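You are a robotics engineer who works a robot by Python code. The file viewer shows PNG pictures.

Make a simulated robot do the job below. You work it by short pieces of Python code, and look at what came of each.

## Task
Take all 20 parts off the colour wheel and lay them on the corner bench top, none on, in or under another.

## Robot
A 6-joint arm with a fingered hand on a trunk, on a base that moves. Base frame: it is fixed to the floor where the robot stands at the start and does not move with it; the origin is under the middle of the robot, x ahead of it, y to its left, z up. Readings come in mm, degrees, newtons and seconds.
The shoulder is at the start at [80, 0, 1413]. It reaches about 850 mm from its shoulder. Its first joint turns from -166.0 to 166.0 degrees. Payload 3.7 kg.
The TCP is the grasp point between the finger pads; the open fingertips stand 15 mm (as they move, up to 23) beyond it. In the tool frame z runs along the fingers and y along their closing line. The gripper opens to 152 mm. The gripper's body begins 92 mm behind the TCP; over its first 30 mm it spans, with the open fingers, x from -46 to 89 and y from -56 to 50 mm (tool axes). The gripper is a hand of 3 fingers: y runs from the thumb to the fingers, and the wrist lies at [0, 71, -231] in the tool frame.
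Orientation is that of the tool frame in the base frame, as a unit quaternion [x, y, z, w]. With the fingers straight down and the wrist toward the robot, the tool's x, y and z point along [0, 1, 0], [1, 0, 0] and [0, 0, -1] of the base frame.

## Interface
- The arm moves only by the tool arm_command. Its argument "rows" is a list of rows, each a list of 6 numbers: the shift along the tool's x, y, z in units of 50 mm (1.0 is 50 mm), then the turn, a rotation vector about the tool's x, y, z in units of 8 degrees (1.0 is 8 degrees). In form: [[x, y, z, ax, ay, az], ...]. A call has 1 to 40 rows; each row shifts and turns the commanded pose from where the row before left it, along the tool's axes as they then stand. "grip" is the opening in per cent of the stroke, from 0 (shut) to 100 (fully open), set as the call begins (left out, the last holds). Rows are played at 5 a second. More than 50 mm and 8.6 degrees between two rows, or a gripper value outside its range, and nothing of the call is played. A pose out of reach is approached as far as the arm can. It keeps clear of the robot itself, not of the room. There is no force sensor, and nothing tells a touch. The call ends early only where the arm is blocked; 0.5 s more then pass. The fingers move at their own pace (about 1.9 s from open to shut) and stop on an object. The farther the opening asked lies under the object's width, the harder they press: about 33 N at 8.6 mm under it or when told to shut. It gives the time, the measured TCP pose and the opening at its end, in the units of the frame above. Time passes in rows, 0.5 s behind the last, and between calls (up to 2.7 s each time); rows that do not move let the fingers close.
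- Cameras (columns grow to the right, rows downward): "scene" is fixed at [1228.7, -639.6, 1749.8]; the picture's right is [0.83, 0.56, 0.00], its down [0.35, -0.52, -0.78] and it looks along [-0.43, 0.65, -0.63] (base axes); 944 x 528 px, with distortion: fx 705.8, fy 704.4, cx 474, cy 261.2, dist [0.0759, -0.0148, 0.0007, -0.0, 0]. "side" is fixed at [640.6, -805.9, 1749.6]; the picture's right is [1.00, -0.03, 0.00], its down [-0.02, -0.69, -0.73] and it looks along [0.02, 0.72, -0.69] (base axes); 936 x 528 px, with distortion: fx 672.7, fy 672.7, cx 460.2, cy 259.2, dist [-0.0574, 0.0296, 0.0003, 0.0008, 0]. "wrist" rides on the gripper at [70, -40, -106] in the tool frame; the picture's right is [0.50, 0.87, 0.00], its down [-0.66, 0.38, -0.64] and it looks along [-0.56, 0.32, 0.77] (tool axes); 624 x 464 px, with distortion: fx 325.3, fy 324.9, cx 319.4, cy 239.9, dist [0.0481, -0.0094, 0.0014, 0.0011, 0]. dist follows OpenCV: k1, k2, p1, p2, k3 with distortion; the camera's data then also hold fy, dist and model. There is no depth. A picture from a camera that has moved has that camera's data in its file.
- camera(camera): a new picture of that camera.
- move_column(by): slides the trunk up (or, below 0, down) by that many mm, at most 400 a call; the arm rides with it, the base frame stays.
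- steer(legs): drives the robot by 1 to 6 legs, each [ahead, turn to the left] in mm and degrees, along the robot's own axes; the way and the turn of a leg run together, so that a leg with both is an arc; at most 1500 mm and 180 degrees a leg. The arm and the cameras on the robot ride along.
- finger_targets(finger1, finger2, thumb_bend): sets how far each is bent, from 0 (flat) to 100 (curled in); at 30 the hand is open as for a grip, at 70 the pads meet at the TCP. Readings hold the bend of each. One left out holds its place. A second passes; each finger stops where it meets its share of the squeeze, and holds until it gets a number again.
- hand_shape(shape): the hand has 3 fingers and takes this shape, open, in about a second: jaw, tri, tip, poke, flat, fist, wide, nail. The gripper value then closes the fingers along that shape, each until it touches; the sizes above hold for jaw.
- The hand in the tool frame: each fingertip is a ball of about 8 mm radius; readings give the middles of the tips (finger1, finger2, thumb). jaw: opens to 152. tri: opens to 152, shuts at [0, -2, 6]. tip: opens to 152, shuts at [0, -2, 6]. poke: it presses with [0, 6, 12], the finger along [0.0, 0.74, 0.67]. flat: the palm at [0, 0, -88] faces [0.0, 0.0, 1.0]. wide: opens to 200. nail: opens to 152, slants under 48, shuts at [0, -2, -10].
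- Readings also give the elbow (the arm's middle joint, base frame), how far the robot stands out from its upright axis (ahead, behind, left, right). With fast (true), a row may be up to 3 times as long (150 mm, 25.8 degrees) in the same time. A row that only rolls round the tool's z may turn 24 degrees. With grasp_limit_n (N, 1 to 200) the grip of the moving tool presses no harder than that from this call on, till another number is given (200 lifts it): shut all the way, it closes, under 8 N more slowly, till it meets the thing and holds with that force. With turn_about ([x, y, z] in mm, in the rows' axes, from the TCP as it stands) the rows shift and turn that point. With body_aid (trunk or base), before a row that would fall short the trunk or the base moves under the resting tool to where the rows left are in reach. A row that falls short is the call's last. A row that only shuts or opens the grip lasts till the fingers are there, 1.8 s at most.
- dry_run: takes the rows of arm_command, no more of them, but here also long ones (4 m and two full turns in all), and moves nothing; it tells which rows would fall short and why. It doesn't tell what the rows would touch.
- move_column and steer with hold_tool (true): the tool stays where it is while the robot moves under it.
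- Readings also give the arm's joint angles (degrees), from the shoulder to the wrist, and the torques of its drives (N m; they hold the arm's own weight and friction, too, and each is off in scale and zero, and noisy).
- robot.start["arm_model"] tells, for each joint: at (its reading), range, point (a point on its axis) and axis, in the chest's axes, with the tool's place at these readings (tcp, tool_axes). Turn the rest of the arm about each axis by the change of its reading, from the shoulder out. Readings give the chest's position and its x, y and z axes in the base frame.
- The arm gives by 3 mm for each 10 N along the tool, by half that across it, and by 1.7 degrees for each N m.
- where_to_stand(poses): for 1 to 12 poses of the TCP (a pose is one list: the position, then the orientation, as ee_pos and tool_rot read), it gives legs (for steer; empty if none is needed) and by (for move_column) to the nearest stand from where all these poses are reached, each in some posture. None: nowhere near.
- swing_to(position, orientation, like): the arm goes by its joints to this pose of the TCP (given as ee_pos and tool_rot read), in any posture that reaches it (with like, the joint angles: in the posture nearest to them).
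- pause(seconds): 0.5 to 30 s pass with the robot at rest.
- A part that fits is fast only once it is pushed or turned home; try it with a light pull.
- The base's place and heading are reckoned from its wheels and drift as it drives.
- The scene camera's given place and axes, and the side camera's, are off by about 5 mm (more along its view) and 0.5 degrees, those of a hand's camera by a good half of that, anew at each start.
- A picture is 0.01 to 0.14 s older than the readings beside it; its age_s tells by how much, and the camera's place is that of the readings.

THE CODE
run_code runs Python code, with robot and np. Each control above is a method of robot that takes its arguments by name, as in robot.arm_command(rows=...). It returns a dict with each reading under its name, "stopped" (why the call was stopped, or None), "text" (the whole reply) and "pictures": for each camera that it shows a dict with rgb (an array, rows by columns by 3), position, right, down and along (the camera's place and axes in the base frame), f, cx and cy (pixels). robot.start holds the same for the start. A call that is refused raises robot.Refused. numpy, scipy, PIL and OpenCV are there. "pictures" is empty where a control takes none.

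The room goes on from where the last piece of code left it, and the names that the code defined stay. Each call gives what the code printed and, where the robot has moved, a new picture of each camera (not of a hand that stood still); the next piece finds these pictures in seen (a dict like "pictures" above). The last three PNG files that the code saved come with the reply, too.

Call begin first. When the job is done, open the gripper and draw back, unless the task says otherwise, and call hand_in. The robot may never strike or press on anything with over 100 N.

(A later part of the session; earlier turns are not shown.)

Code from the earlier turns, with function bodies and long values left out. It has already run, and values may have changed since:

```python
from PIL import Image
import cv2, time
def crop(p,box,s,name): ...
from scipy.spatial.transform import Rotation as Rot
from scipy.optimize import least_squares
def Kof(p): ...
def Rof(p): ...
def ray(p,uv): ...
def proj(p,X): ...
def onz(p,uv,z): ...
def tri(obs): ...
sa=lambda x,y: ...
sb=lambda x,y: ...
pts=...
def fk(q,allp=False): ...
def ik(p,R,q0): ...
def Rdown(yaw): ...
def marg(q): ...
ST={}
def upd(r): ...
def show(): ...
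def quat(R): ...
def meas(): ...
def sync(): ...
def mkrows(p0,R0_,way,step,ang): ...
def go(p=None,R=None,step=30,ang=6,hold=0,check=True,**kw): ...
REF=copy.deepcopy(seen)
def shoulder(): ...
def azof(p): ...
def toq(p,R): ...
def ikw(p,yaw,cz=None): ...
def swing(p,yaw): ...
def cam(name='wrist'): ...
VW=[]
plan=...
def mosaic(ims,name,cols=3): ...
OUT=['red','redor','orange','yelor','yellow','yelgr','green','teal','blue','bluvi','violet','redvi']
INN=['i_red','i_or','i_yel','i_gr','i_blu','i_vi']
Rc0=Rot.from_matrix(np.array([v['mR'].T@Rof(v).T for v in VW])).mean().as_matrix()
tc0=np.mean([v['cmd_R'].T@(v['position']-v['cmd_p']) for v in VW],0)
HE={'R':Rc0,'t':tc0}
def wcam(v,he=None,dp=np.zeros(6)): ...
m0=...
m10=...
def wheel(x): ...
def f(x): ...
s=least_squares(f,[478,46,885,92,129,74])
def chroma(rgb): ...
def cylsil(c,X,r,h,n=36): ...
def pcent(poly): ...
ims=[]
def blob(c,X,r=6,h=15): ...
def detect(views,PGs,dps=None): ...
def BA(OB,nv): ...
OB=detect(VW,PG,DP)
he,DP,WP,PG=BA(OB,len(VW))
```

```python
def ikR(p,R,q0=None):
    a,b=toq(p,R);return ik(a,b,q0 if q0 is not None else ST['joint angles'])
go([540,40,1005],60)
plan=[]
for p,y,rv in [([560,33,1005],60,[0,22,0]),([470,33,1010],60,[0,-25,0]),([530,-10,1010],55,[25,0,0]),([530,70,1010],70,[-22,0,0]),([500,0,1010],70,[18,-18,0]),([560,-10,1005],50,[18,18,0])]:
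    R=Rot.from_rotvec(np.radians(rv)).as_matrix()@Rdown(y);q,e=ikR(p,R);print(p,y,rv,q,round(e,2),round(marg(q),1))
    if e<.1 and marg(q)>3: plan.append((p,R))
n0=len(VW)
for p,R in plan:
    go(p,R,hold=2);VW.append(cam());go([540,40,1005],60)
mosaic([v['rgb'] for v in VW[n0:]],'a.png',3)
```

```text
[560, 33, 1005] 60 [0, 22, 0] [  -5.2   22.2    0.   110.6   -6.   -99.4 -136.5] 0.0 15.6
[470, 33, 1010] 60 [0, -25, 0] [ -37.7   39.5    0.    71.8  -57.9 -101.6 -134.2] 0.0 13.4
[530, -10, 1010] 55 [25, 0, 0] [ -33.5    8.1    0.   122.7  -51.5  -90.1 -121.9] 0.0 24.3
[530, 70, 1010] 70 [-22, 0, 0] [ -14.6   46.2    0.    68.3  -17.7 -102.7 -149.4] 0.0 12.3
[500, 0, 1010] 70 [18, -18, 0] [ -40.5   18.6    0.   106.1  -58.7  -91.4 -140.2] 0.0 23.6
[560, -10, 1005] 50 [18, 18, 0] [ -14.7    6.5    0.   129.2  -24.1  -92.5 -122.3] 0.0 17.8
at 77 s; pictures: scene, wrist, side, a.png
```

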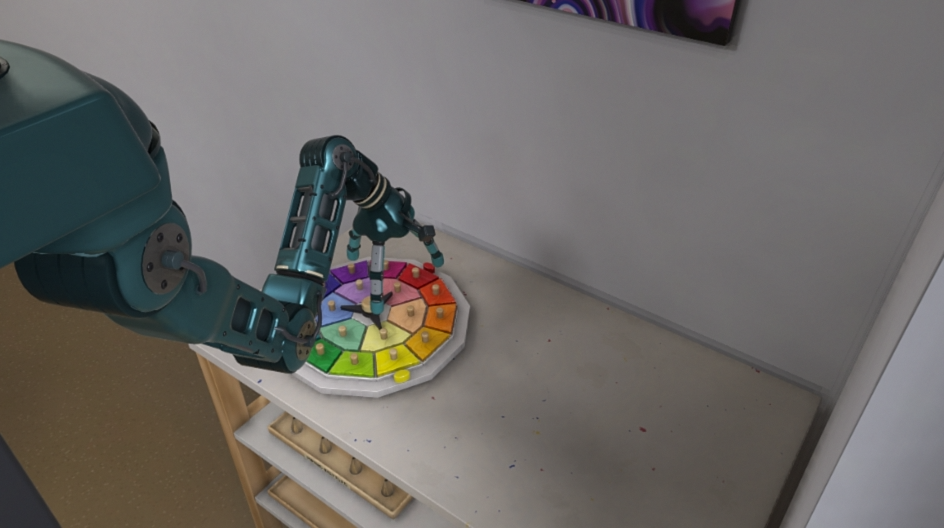

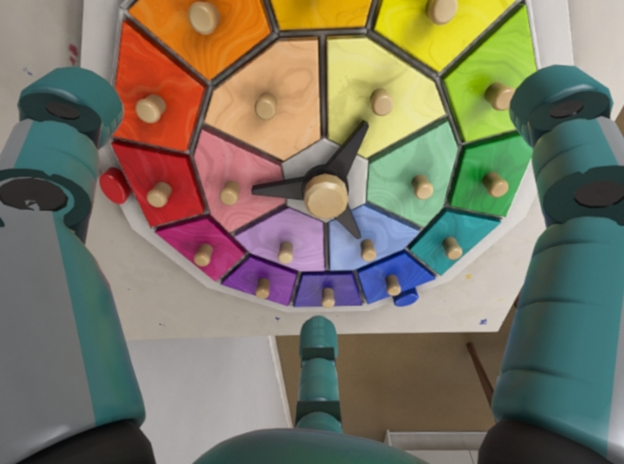

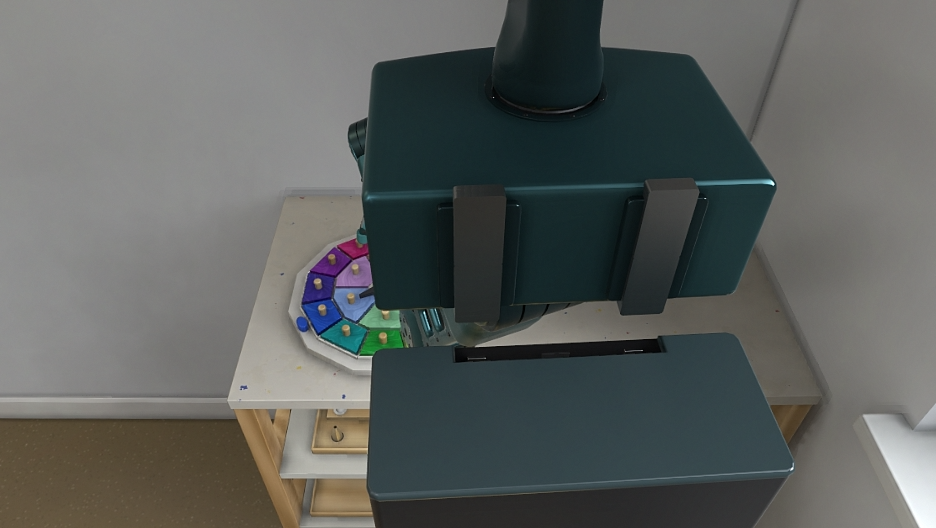

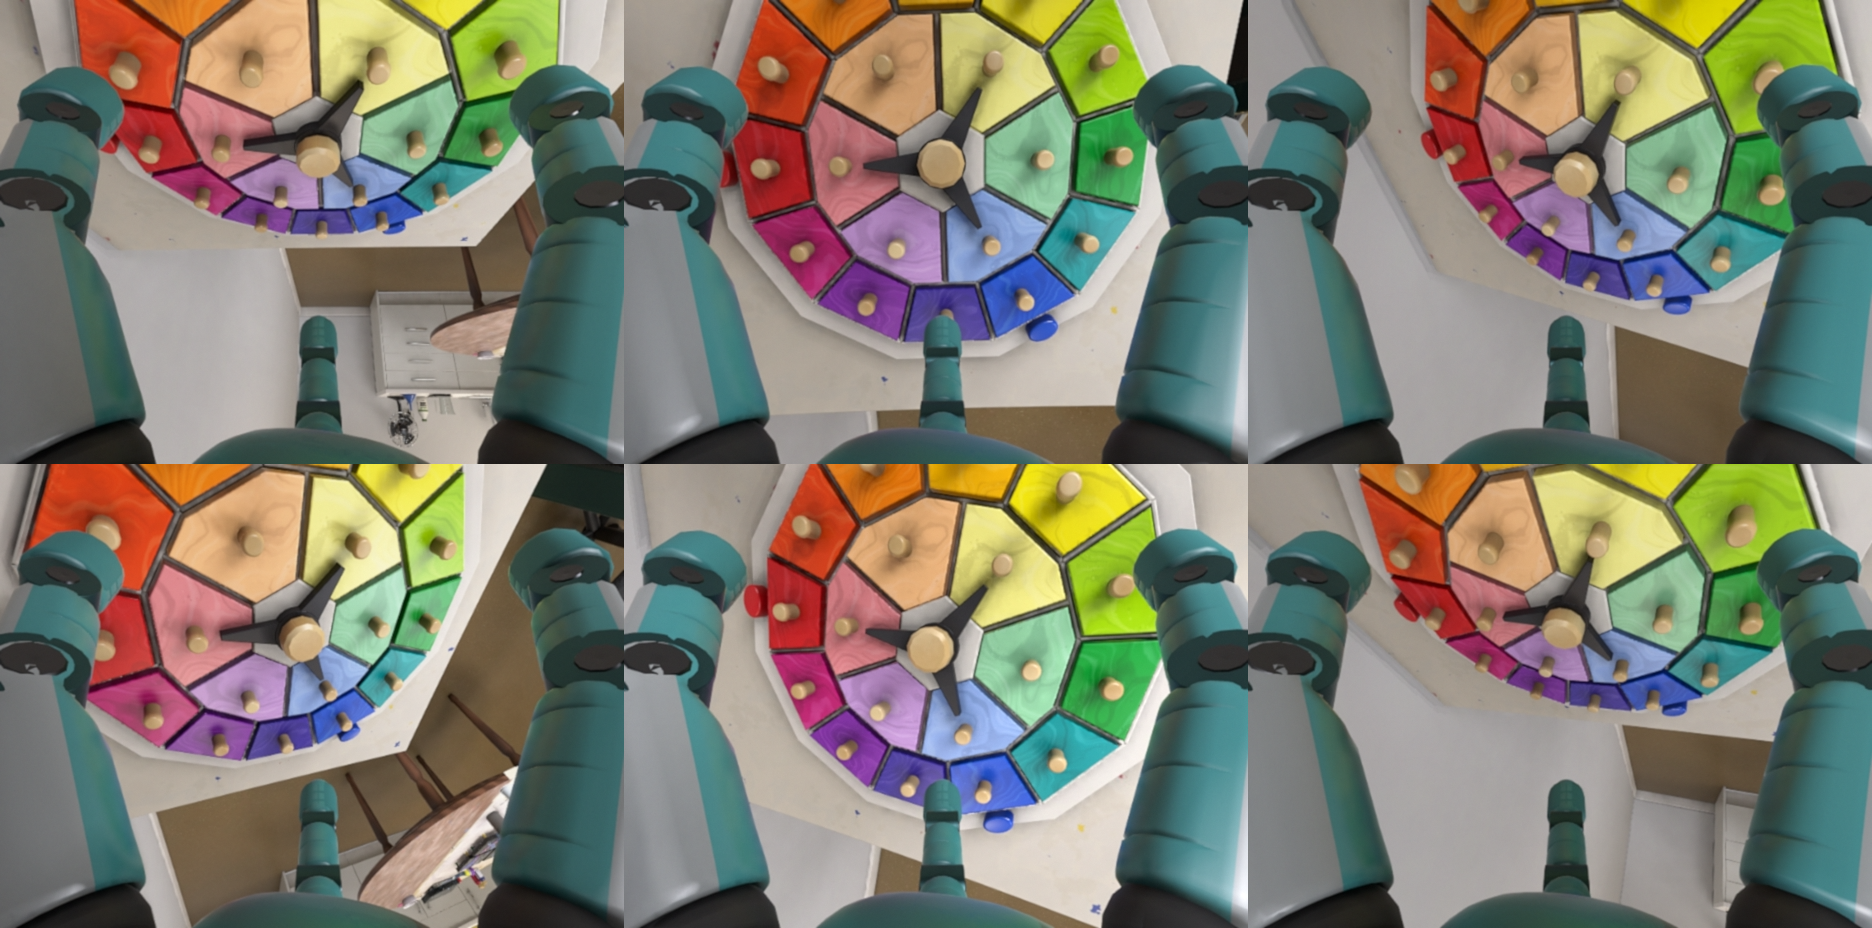

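```python
OB=detect(VW,PG);he,DP,WP,PG=BA(OB,len(VW));HE.update(he)
OB=detect(VW,PG,DP);he,DP,WP,PG=BA(OB,len(VW));HE.update(he)
print(HE['t'],[sum(o[0]==i for o in OB) for i in range(len(VW))]);print(DP[11:].round(2).tolist())
CW=[wcam(v,dp=DP[i]) for i,v in enumerate(VW)]
def zoom(c,X,half=30,s=7,draw=[]):
    u=proj(c,X);x0,y0=int(u[0]-half),int(u[1]-half)
    im=np.array(Image.fromarray(c['rgb']).crop((x0,y0,x0+2*half,y0+2*half)).resize((2*half*s,2*half*s),Image.BICUBIC))
    for pts,col in draw:
        q=(proj(c,pts).reshape(-1,2)-[x0,y0]+.5)*s-.5
        for a in q: cv2.circle(im,tuple(int(round(t)) for t in a),1,col,-1)
    return im
def ring(X,r,z,n=28):
    t=np.linspace(0,2*np.pi,n,endpoint=False);return np.c_[X[0]+r*np.cos(t),X[1]+r*np.sin(t),z+0*t]
ims=[]
for i,k in [(10,'redor'),(10,'i_gr'),(3,'i_blu'),(11,'i_gr'),(11,'red'),(16,'green'),(14,'redvi'),(4,'i_vi')]:
    X=PG[k];ims.append(zoom(CW[i],X,draw=[(ring(X,6,X[2]+7.5),(0,0,255)),(ring(X,6,X[2]-7.5),(0,0,0))]))
mosaic(ims,'a.png',4)
C=np.array([WP[0],WP[1],WP[2]+10]);ims=[]
for i in (10,3,11,16,14,5):
    ims.append(zoom(CW[i],C,half=55,s=5,draw=[(ring(C,14,C[2]+7),(0,0,255)),(ring(C,14,C[2]-7),(255,0,0))]))
mosaic(ims,'b.png',3)
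```

```text
n 95 rms px 0.2627051637379729 he [1.27, 2.4, 1.67, -0.11, 0.07, 0.19] sd [0.75, 0.83, 0.81, 0.11, 0.12, 0.12] wheel [489.7  33.1 898.9  91.7 125.4  72.2] [0.57, 0.59, 0.61, 0.17, 0.42, 0.47]
n 96 rms px 0.295413658201823 he [1.47, 2.06, 1.86, -0.2, 0.08, 0.21] sd [0.76, 0.82, 0.82, 0.11, 0.12, 0.12] wheel [489.8  33.2 898.8  91.7 125.4  72.1] [0.57, 0.6, 0.61, 0.18, 0.42, 0.48]
[  69.5  -39.1 -105.6] [9, 8, 7, 2, 1, 4, 5, 4, 8, 6, 5, 6, 6, 7, 4, 7, 7]
[[-0.39, 0.22, 0.37, 0.1, 0.04, 0.07], [0.39, -0.19, -0.48, -0.01, -0.04, 0.02], [0.35, -0.31, -0.01, 0.04, -0.03, 0.12], [-0.32, -0.02, 0.03, -0.05, -0.02, 0.06], [-0.03, 0.32, -0.38, 0.06, 0.01, -0.11], [0.4, 0.04, -0.84, -0.01, -0.07, -0.02]]
at 77 s; pictures: a.png, b.png
```

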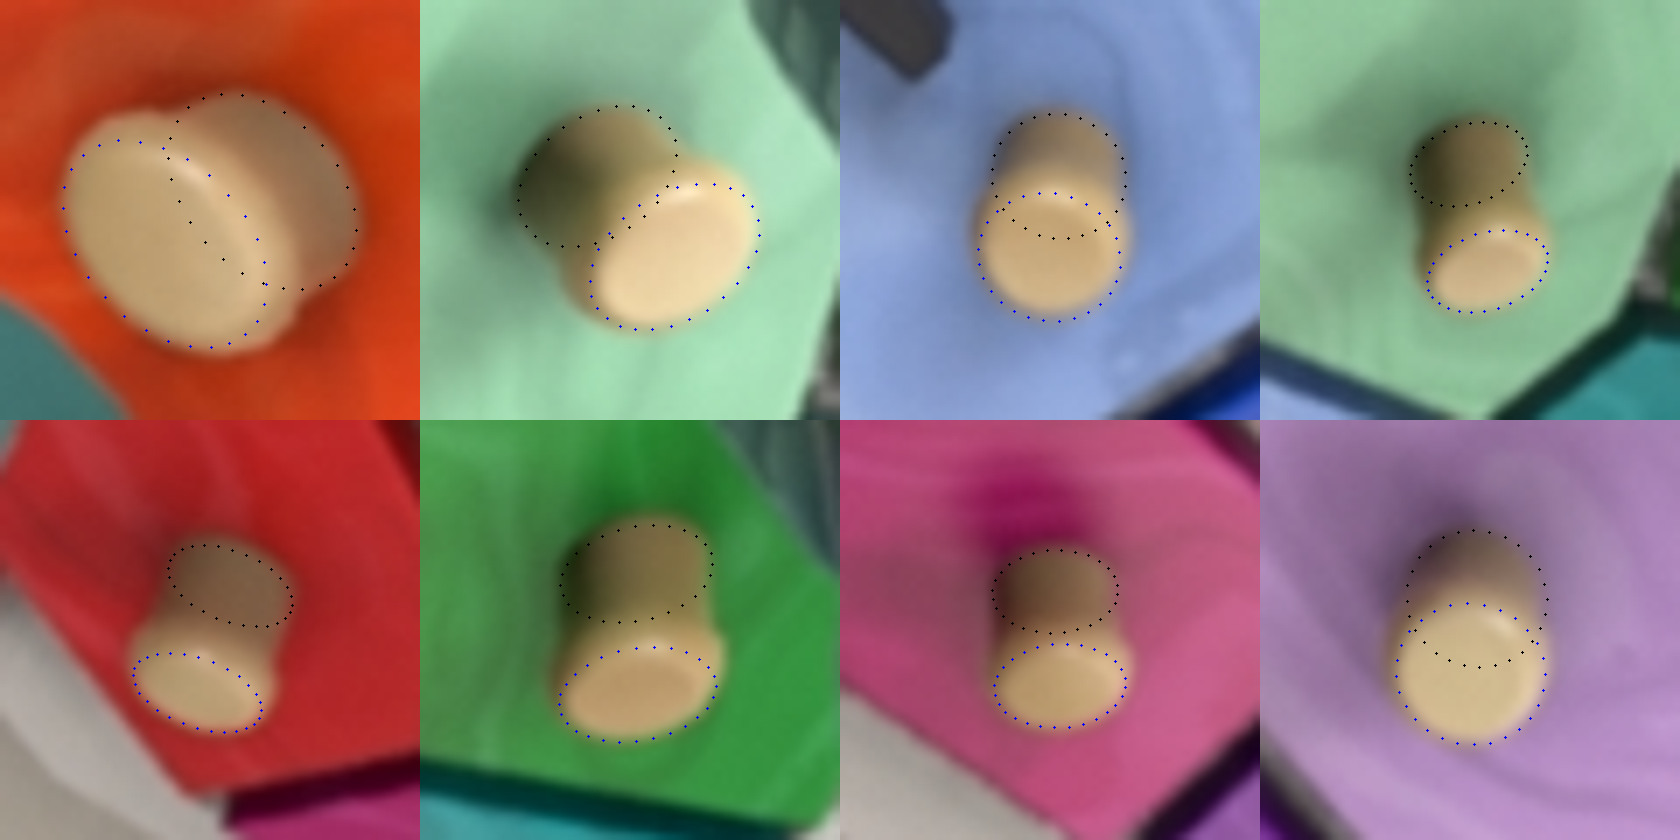

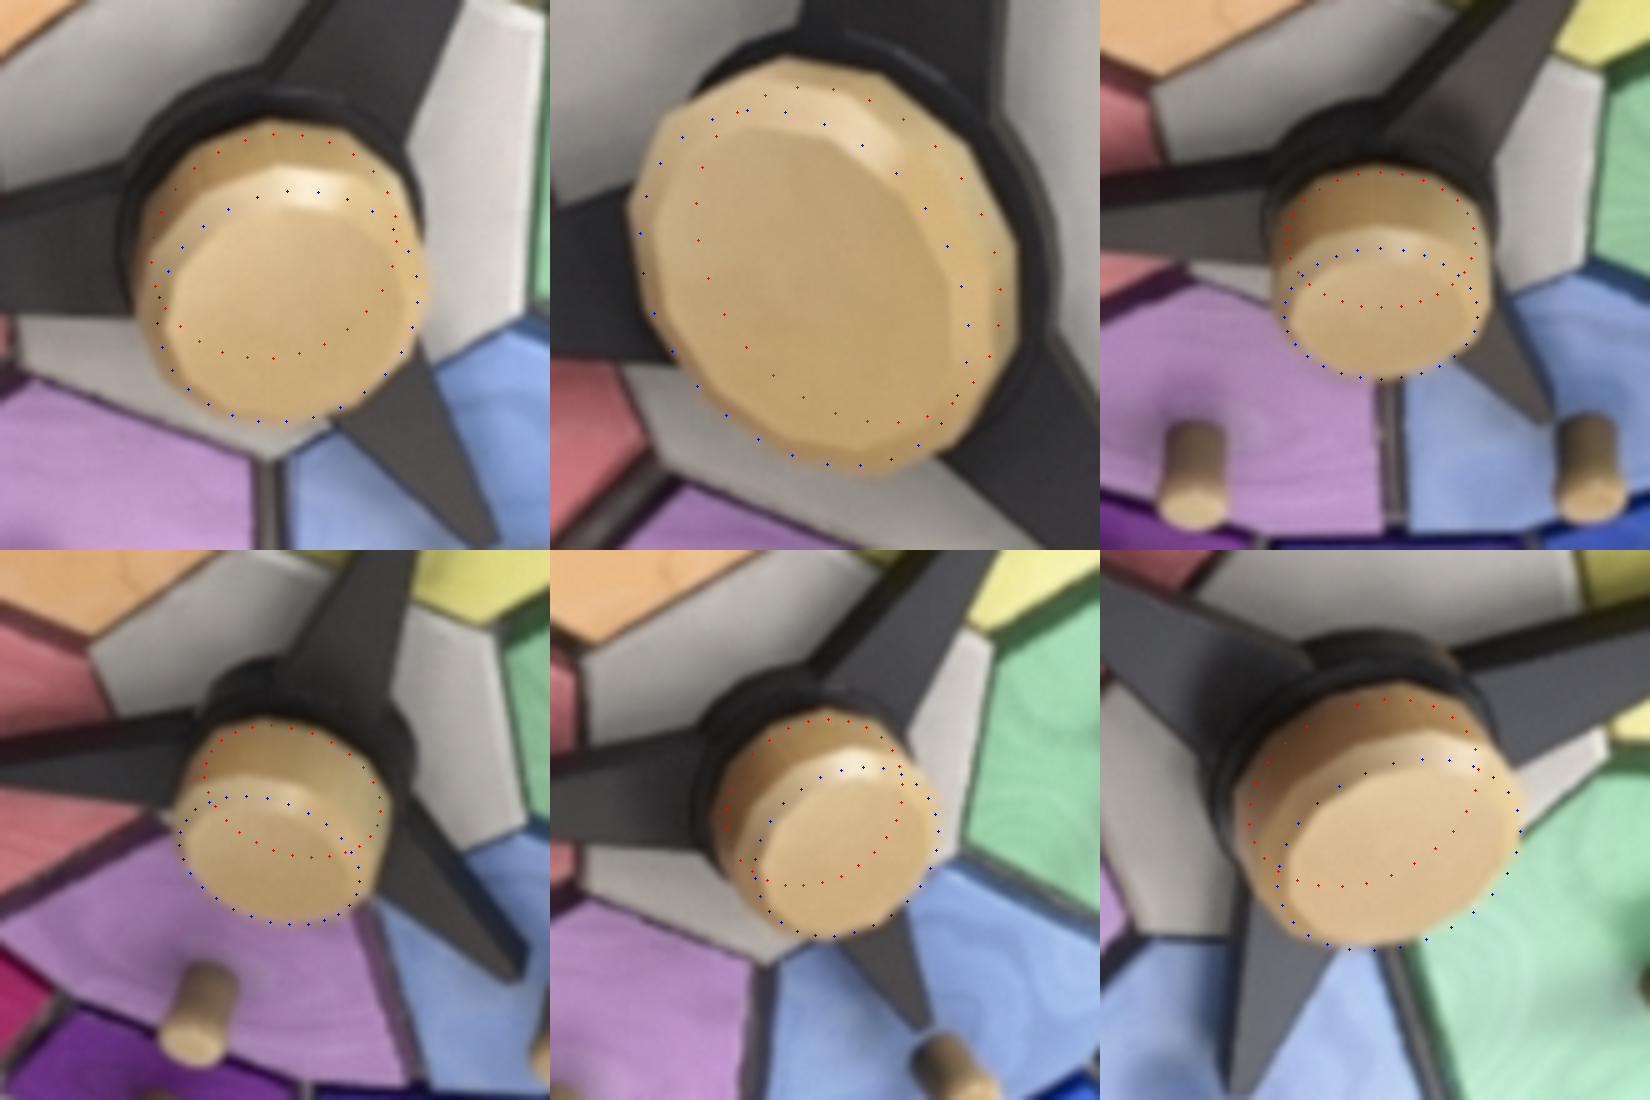

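```python
def dark(c,uv,h=6):
    x,y=int(round(uv[0])),int(round(uv[1]));a=c['rgb'][y-h:y+h+1,x-h:x+h+1,0].astype(float);w=np.clip(np.median(a)-a-10,0,None)
    yy,xx=np.mgrid[-h:h+1,-h:h+1];return np.array([x+(w*xx).sum()/w.sum(),y+(w*yy).sum()/w.sum()])
A={3:(222,288),4:(219,253),5:(236,290),7:(384,324),12:(260,379),13:(313,292),14:(217,314),15:(232,349)}
B={0:(479,345),3:(485,277),4:(442,328),5:(414,369),6:(432,384),8:(477,353),9:(440,321),15:(472,445)}
XA=tri([(CW[i],dark(CW[i],u)) for i,u in A.items()]);XB=tri([(CW[i],dark(CW[i],u,8)) for i,u in B.items()]);print(XA,XB)
# top-down mosaics at given height
def ortho(c,z,x0,x1,y0,y1,s=3):
    xs=np.arange(x0,x1,1/s);ys=np.arange(y1,y0,-1/s);X,Y=np.meshgrid(xs,ys);Pp=np.c_[X.ravel(),Y.ravel(),np.full(X.size,z)]
    cc=(Pp-c['position'])@Rof(c).T;zz=np.maximum(cc[:,2],1e-3);a=cc[:,0]/zz;b=cc[:,1]/zz;r2=np.minimum(a*a+b*b,2.2);k1,k2,p1,p2,k3=c['dist']
    g=1+k1*r2+k2*r2*r2;u=c['f']*(a*g+2*p1*a*b+p2*(r2+2*a*a))+c['cx'];v=c['fy']*(b*g+p1*(r2+2*b*b)+2*p2*a*b)+c['cy']
    return cv2.remap(c['rgb'],u.reshape(X.shape).astype(np.float32),v.reshape(X.shape).astype(np.float32),cv2.INTER_CUBIC)
def grid(im,x0,x1,y0,y1,s,step=50):
    im=im.copy()
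    for x in range(int(np.ceil(x0/step)*step),int(x1),step): cv2.line(im,(int((x-x0)*s),0),(int((x-x0)*s),im.shape[0]),(255,255,255),1);cv2.putText(im,str(x),(int((x-x0)*s)+2,14),0,.45,(255,0,0),1)
    for y in range(int(np.ceil(y0/step)*step),int(y1),step): cv2.line(im,(0,int((y1-y)*s)),(im.shape[1],int((y1-y)*s)),(255,255,255),1);cv2.putText(im,str(y),(2,int((y1-y)*s)-2),0,.45,(255,0,0),1)
    return im
bx=(290,690,-167,233)
mosaic([grid(ortho(CW[i],891,*bx,2),*bx,2) for i in (8,15,12,6)],'a.png',2)
a=ortho(CW[8],891,*bx,3);b=ortho(CW[15],891,*bx,3);Image.fromarray((a//2+b//2)).save('b.png')
```

```text
(array([279.9,  90.9, 860.5]), [0.6, 0.2, 0.2, 1.2, 0.3, 0.3, 0.1, 0.6]) (array([ 271.9, -167.9,  862. ]), [1.4, 1.6, 1.2, 1.6, 4.7, 0.7, 1.7, 2.8])
at 77 s; pictures: a.png, b.png
```

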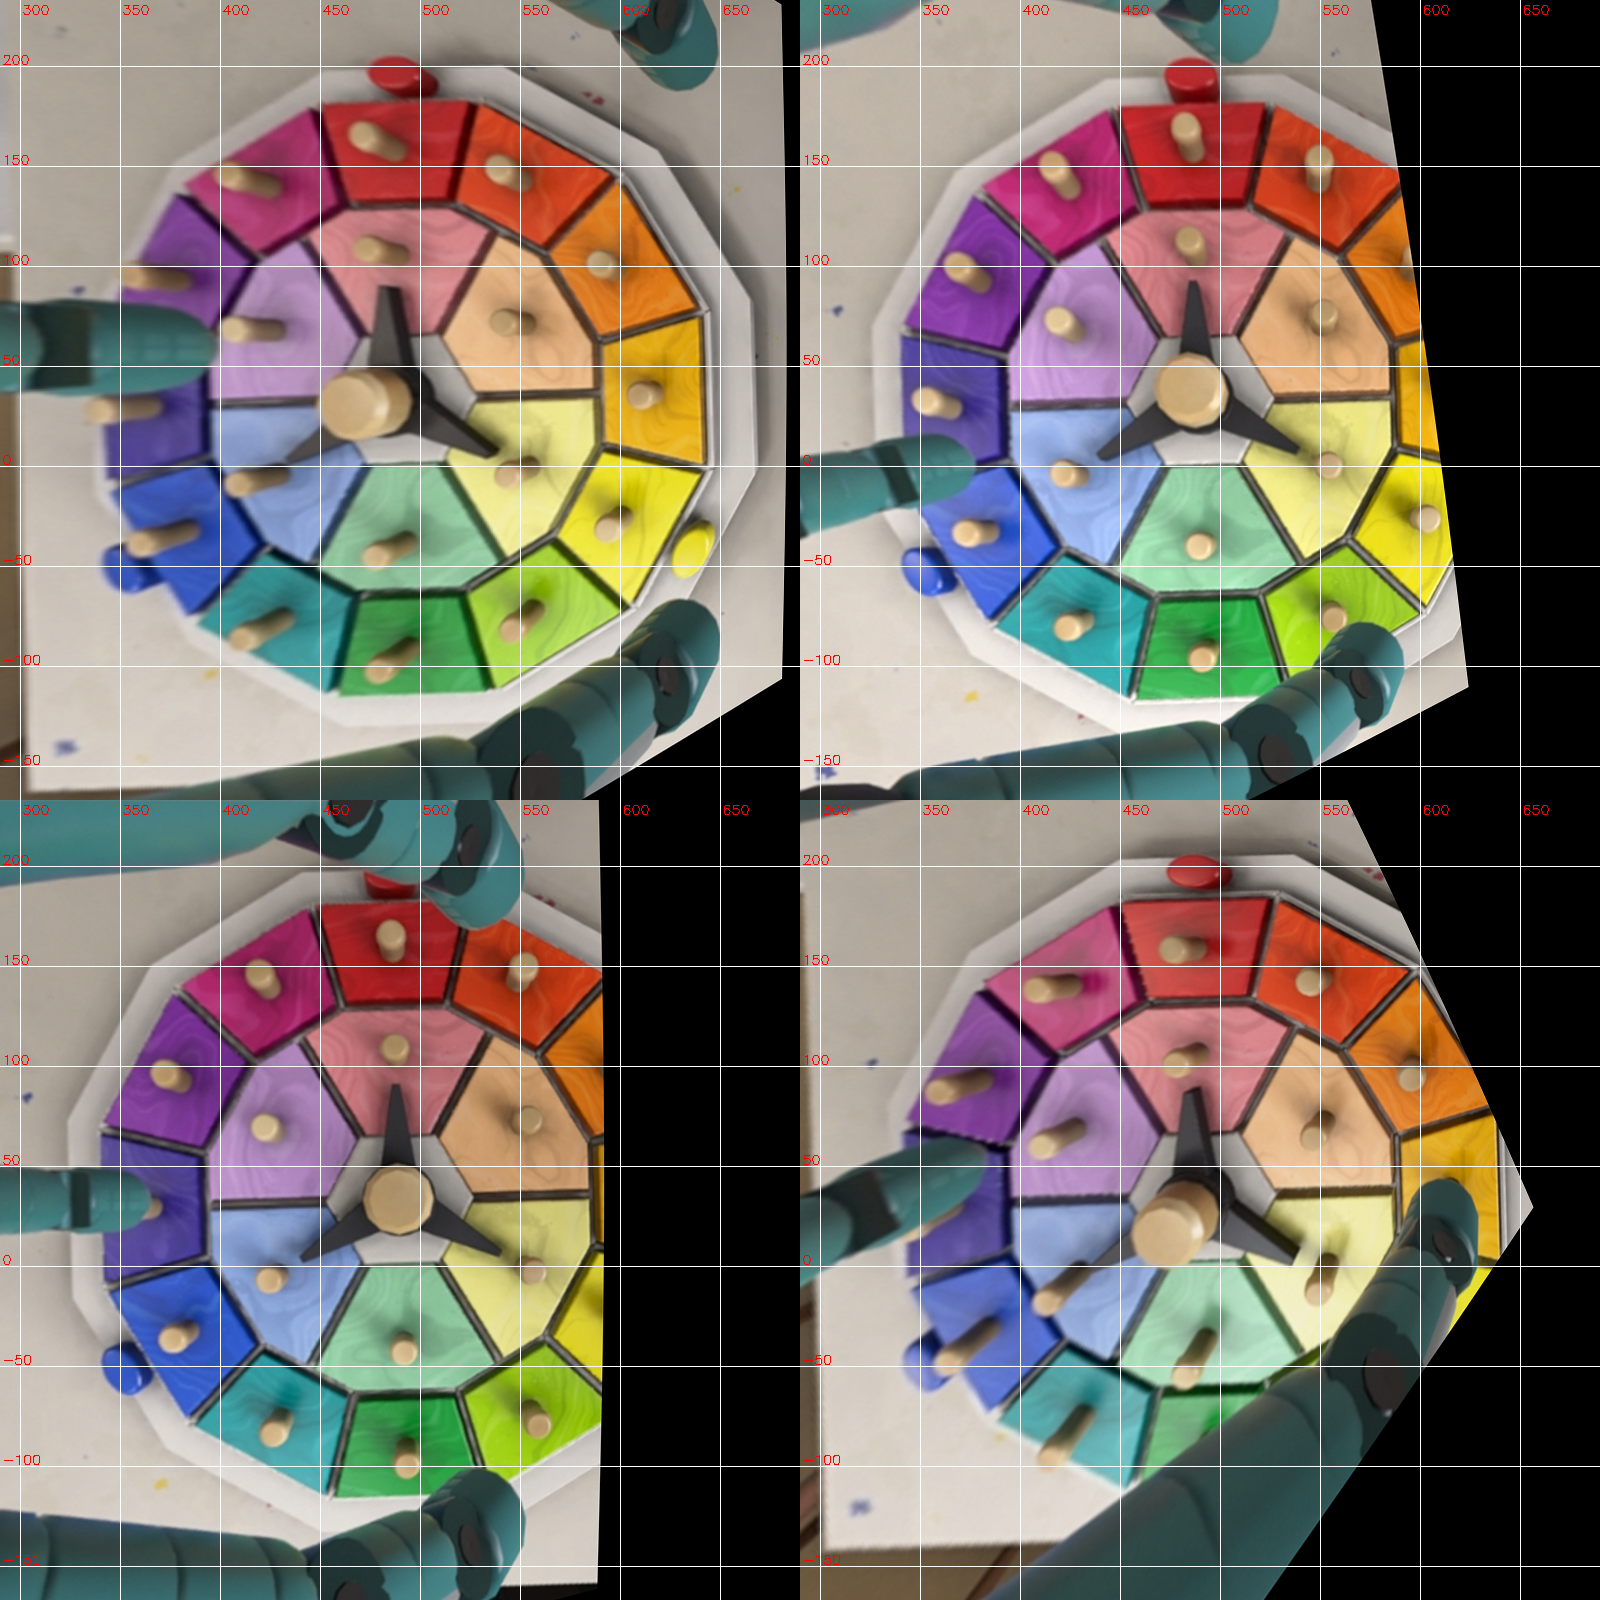

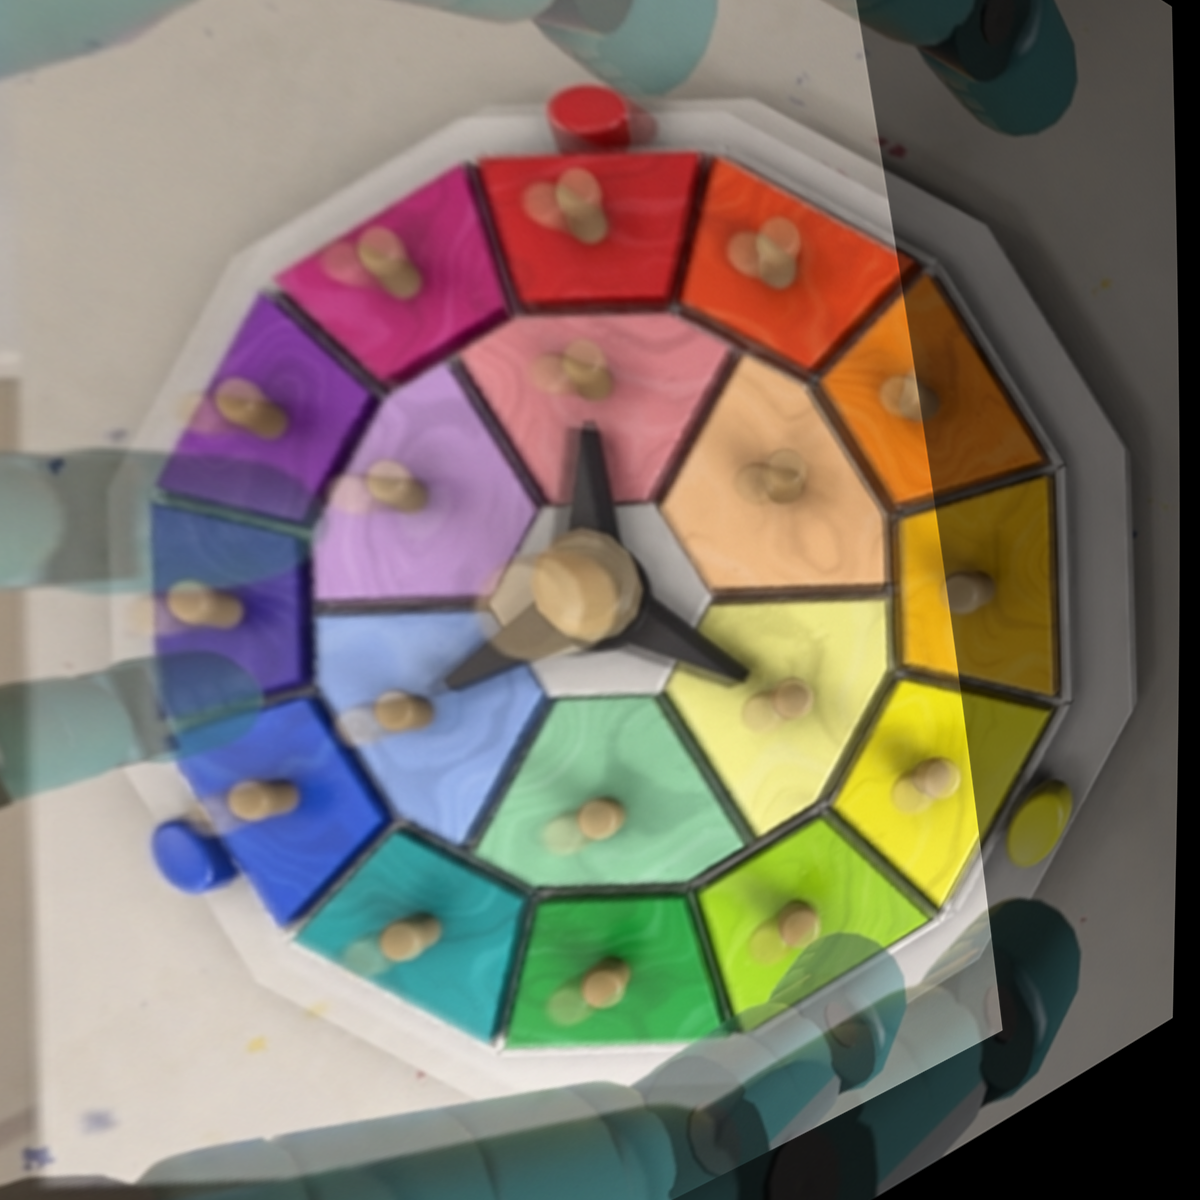

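```python
BV=[]
for p,y in [([700,20,1000],45),([800,-30,1000],30),([900,-60,1000],15),([950,60,1000],10),([850,130,1000],25),([740,150,1000],40)]:
    q,e=ikw(p,y);print(p,y,q,round(e,2),round(marg(q),1))
    if e<.1 and marg(q)>2: go(p,y,hold=2);BV.append(cam())
mosaic([v['rgb'] for v in BV],'a.png',3)
go([720,60,990],45)
ims=[]
for shp in ('tip','nail'):
    upd(robot.hand_shape(shape=shp))
    for g in (35,18,0):
        go(grip=g,hold=8);v=cam();ims.append(v['rgb']);print(shp,g,ST['opening'],ST['bend'],ST['fingertips'])
mosaic(ims,'b.png',3)
```

```text
[700, 20, 1000] 45 [   0.3   21.1    0.   111.9  -29.8 -102.4 -145.6] 0.0 12.6
[800, -30, 1000] 30 [  15.    17.     0.   118.9  -30.3 -105.  -146.9] 0.0 10.0
[900, -60, 1000] 15 [  30.2   19.2    0.   114.9  -30.  -103.4 -146.1] 0.0 11.6
[950, 60, 1000] 10 [  28.9   39.3    0.    77.8  -32.   -91.4 -132.8] 0.0 23.6
[850, 130, 1000] 25 [  16.7   43.     0.    70.6  -30.7  -87.1 -133.2] 0.0 27.9
[740, 150, 1000] 40 [   5.5   41.6    0.    73.5  -29.   -86.7 -136.9] 0.0 28.3
tip 35 51.6 [56.0, 56.0, 56.0] [[29.7, 17.5, 5.5], [-30.4, 17.3, 6.2], [-0.2, -35.8, 6.2]]
tip 18 26.3 [63.0, 63.0, 63.0] [[18.7, 10.7, 5.9], [-18.5, 9.9, 5.4], [-0.6, -21.4, 6.0]]
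tip 0 0.0 [71.0, 71.0, 70.0] [[5.3, 2.9, 5.7], [-4.9, 2.8, 5.9], [-0.5, -6.4, 6.8]]
nail 35 52.6 [59.0, 59.0, 47.0] [[30.1, 16.9, -6.5], [-30.5, 17.3, -5.6], [-0.2, -35.0, -6.3]]
nail 18 28.5 [69.0, 68.0, 55.0] [[18.7, 11.3, -9.7], [-18.2, 11.3, -9.5], [-0.3, -22.3, -9.7]]
nail 0 0.0 [76.0, 76.0, 89.0] [[5.8, 2.6, -10.6], [-5.9, 3.0, -9.5], [0.1, -5.6, -9.8]]
at 108 s; pictures: scene, wrist, side, a.png, b.png
```

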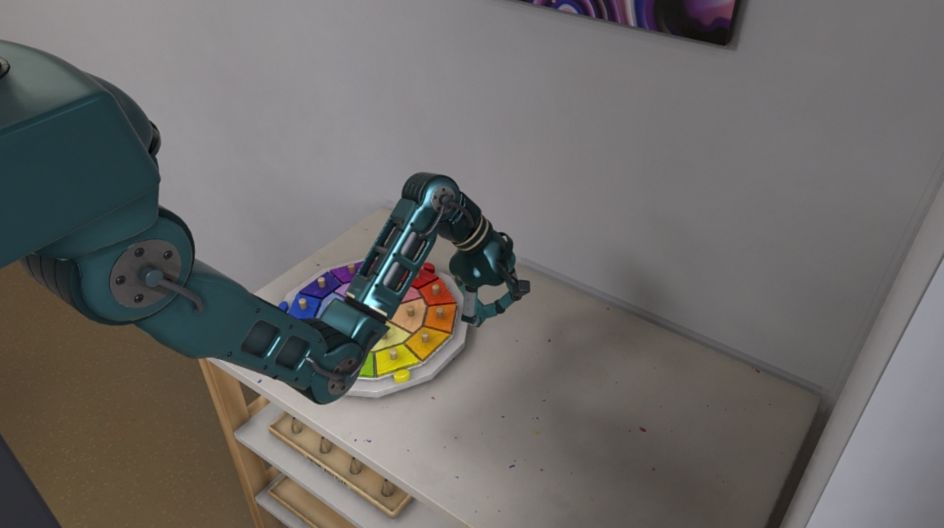

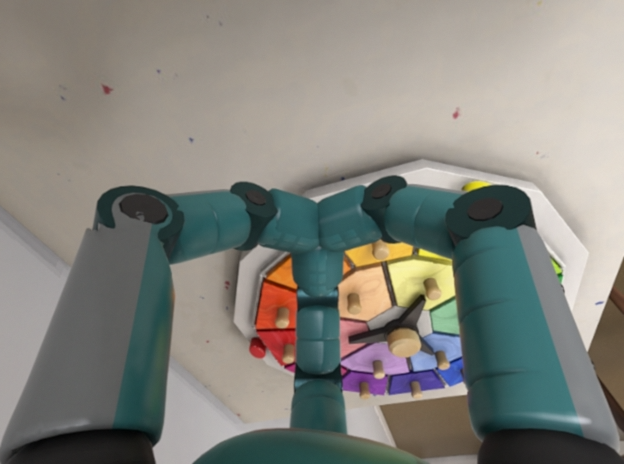

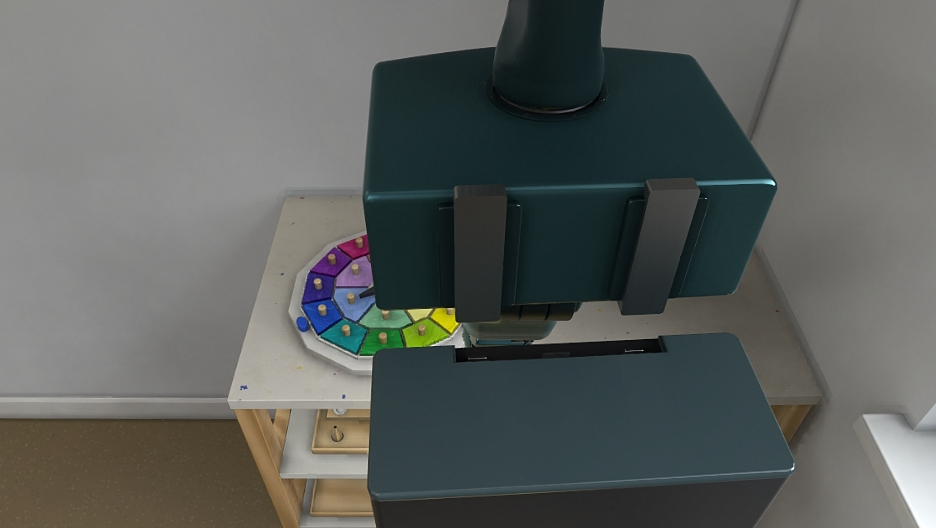

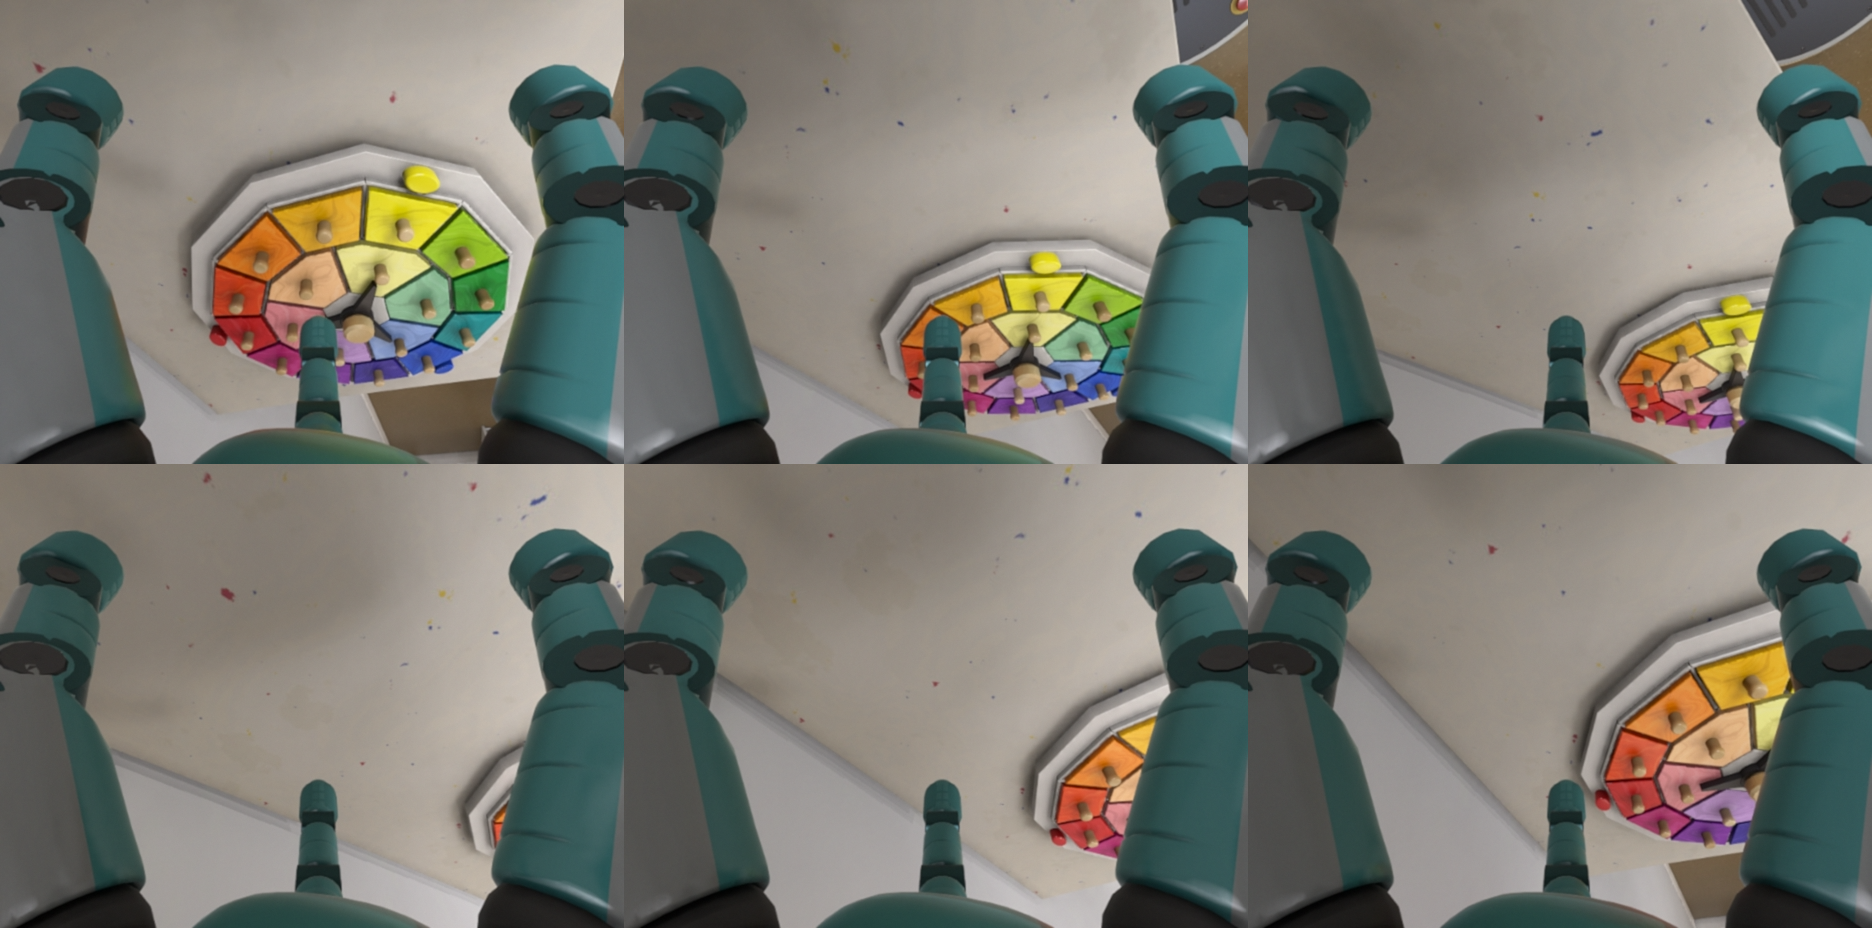

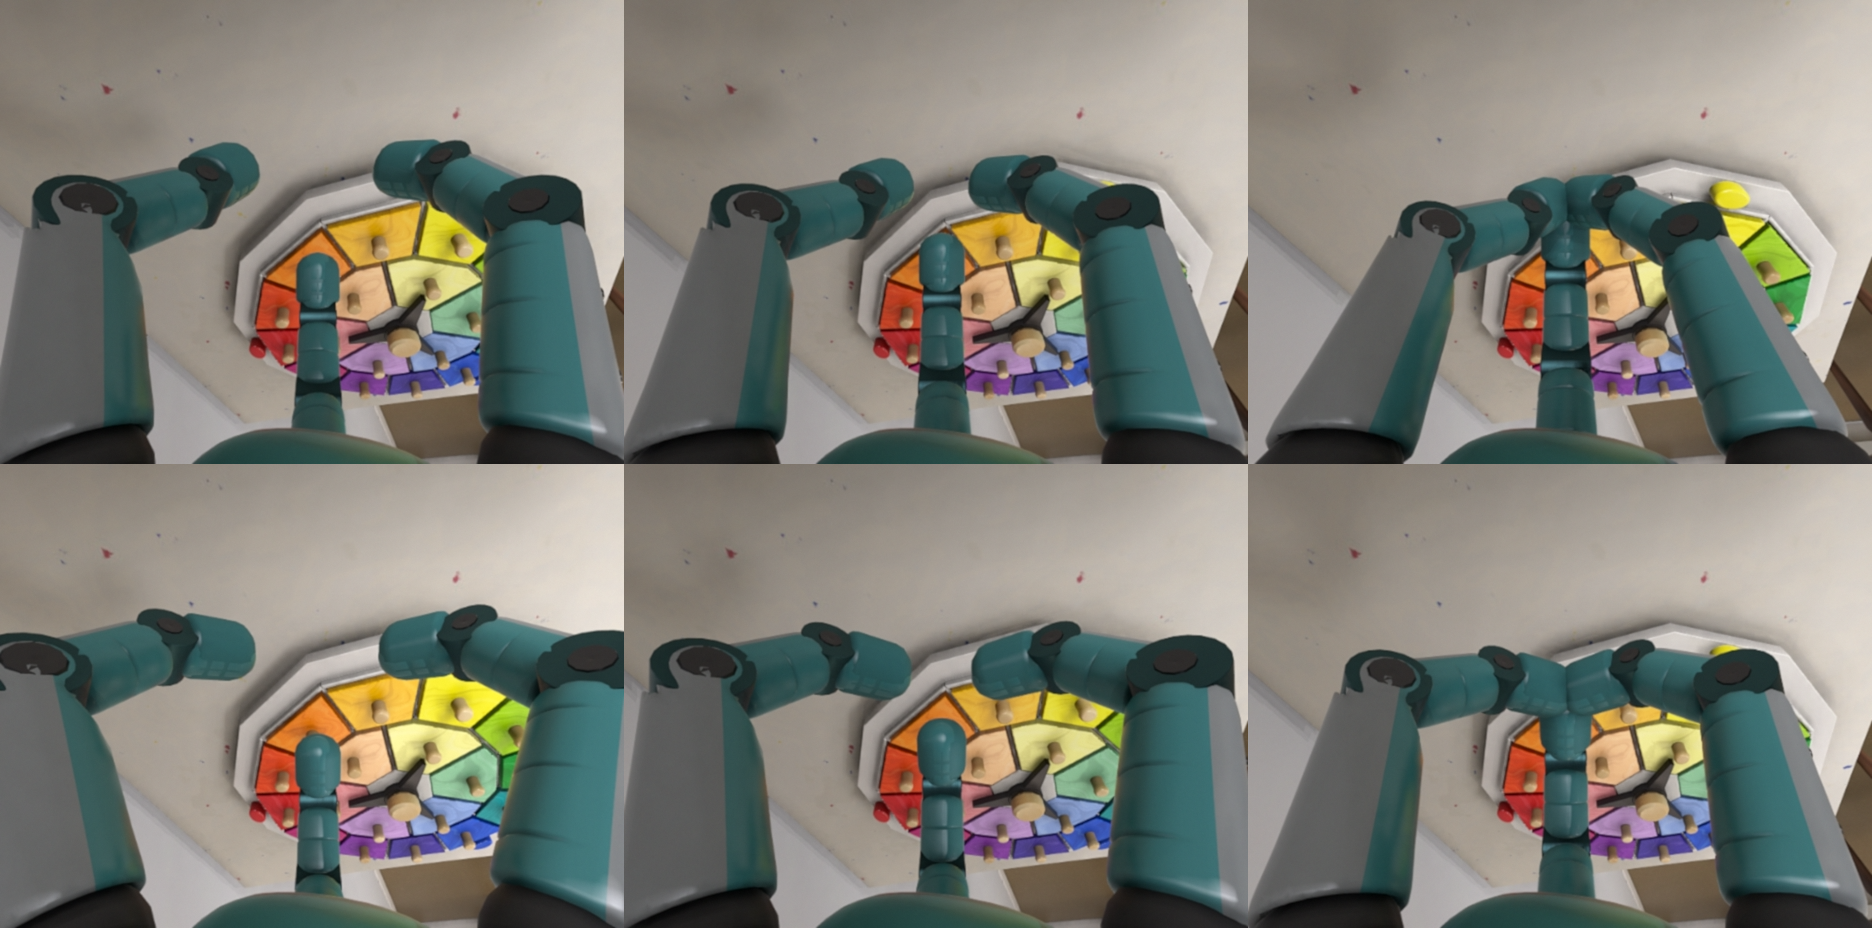

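```python
upd(robot.hand_shape(shape='tip'))
CB=[wcam(v) for v in BV]
def dark2(c,uv,h=6):
    x,y=int(round(uv[0])),int(round(uv[1]));a=c['rgb'][y-h:y+h+1,x-h:x+h+1,1].astype(float);w=np.clip(np.median(a)-a-6,0,None)
    yy,xx=np.mgrid[-h:h+1,-h:h+1];return np.array([x+(w*xx).sum()/w.sum(),y+(w*yy).sum()/w.sum()])
SP={'spk1':{0:(392,97),1:(382,209),2:(441,267),5:(598,73)},'dash':{2:(348,132),3:(538,36)},'bdot':{1:(276,124),2:(313,228),3:(495,168),4:(514,50)},'rs':{2:(292,118),3:(473,23)},'rfar':{0:(39,68),3:(362,299),4:(311,220),5:(244,85)}}
SX={}
for k,o in SP.items():
    SX[k],e=tri([(CB[i],dark2(CB[i],u,8)) for i,u in o.items()]);print(k,SX[k],e)
ZB=860.5
SX['big']=onz(CB[3],dark2(CB[3],(227,130),9),ZB);SX['corner']=XB[0].copy()
for k in SX: SX[k][2]=ZB
FX={}
man={'scene':dict(spk1=(433,398),dash=(512,465),rfar=(549,340),bdot=(503,416),corner=(206,335),big=(642,429)),'side':dict(spk1=(502,328),dash=(606,342),rfar=(539,241),bdot=(553,285),corner=(243,387),big=(658,269))}
for j,(n,sf) in enumerate((('scene',sa),('side',sb))):
    c=REF[n];X=[SX[k] for k in man[n]];U=[dark2(c,u,4) for u in man[n].values()]
    for k in OUT+INN:
        if k in pts: X.append(np.r_[PG[k][:2],906]);U.append(sf(*pts[k][j]))
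    X=np.array(X);U=np.array(U,float)
    ok,rv,tv=cv2.solvePnP(X,U,Kof(c),np.array(c['dist'],float),cv2.Rodrigues(Rof(c))[0],(-Rof(c)@c['position']).reshape(3,1),True)
    Rm=cv2.Rodrigues(rv)[0];FX[n]=dict(position=(-Rm.T@tv).ravel(),right=Rm[0],down=Rm[1],along=Rm[2])
    cc=dict(c);cc.update(FX[n]);print(n,FX[n]['position'],np.linalg.norm(proj(cc,X)-U,axis=1))
def fx(c,n):
    c=dict(c);c.update(FX[n]);return c
bx=(200,1300,-250,400)
Image.fromarray(grid(ortho(fx(REF['scene'],'scene'),ZB,*bx,1.3),*bx,1.3,100)).save('a.png')
Image.fromarray(grid(ortho(fx(REF['side'],'side'),ZB,*bx,1.3),*bx,1.3,100)).save('b.png')
```

```text
spk1 [690.1 -34.  858.3] [0.6, 0.5, 0.7, 0.4]
dash [868.1 -61.8 857.5] [0.2, 0.2]
code22:6: RuntimeWarning: invalid value encountered in scalar divide
  yy,xx=np.mgrid[-h:h+1,-h:h+1];return np.array([x+(w*xx).sum()/w.sum(),y+(w*yy).sum()/w.sum()])
bdot [nan nan nan] [nan, nan, nan, nan]
rs [907.  -40.  858.3] [0.2, 0.2]
rfar [770.2 194.1 860.1] [0.8, 0.8, 0.7, 0.7]
scene [nan nan nan] [nan nan nan nan nan nan nan nan nan nan nan nan nan nan nan nan nan nan nan nan nan nan nan]
side [nan nan nan] [nan nan nan nan nan nan nan nan nan nan nan nan nan nan nan nan nan nan nan nan nan nan nan]
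at 109 s; pictures: scene, wrist, side, a.png, b.png
```

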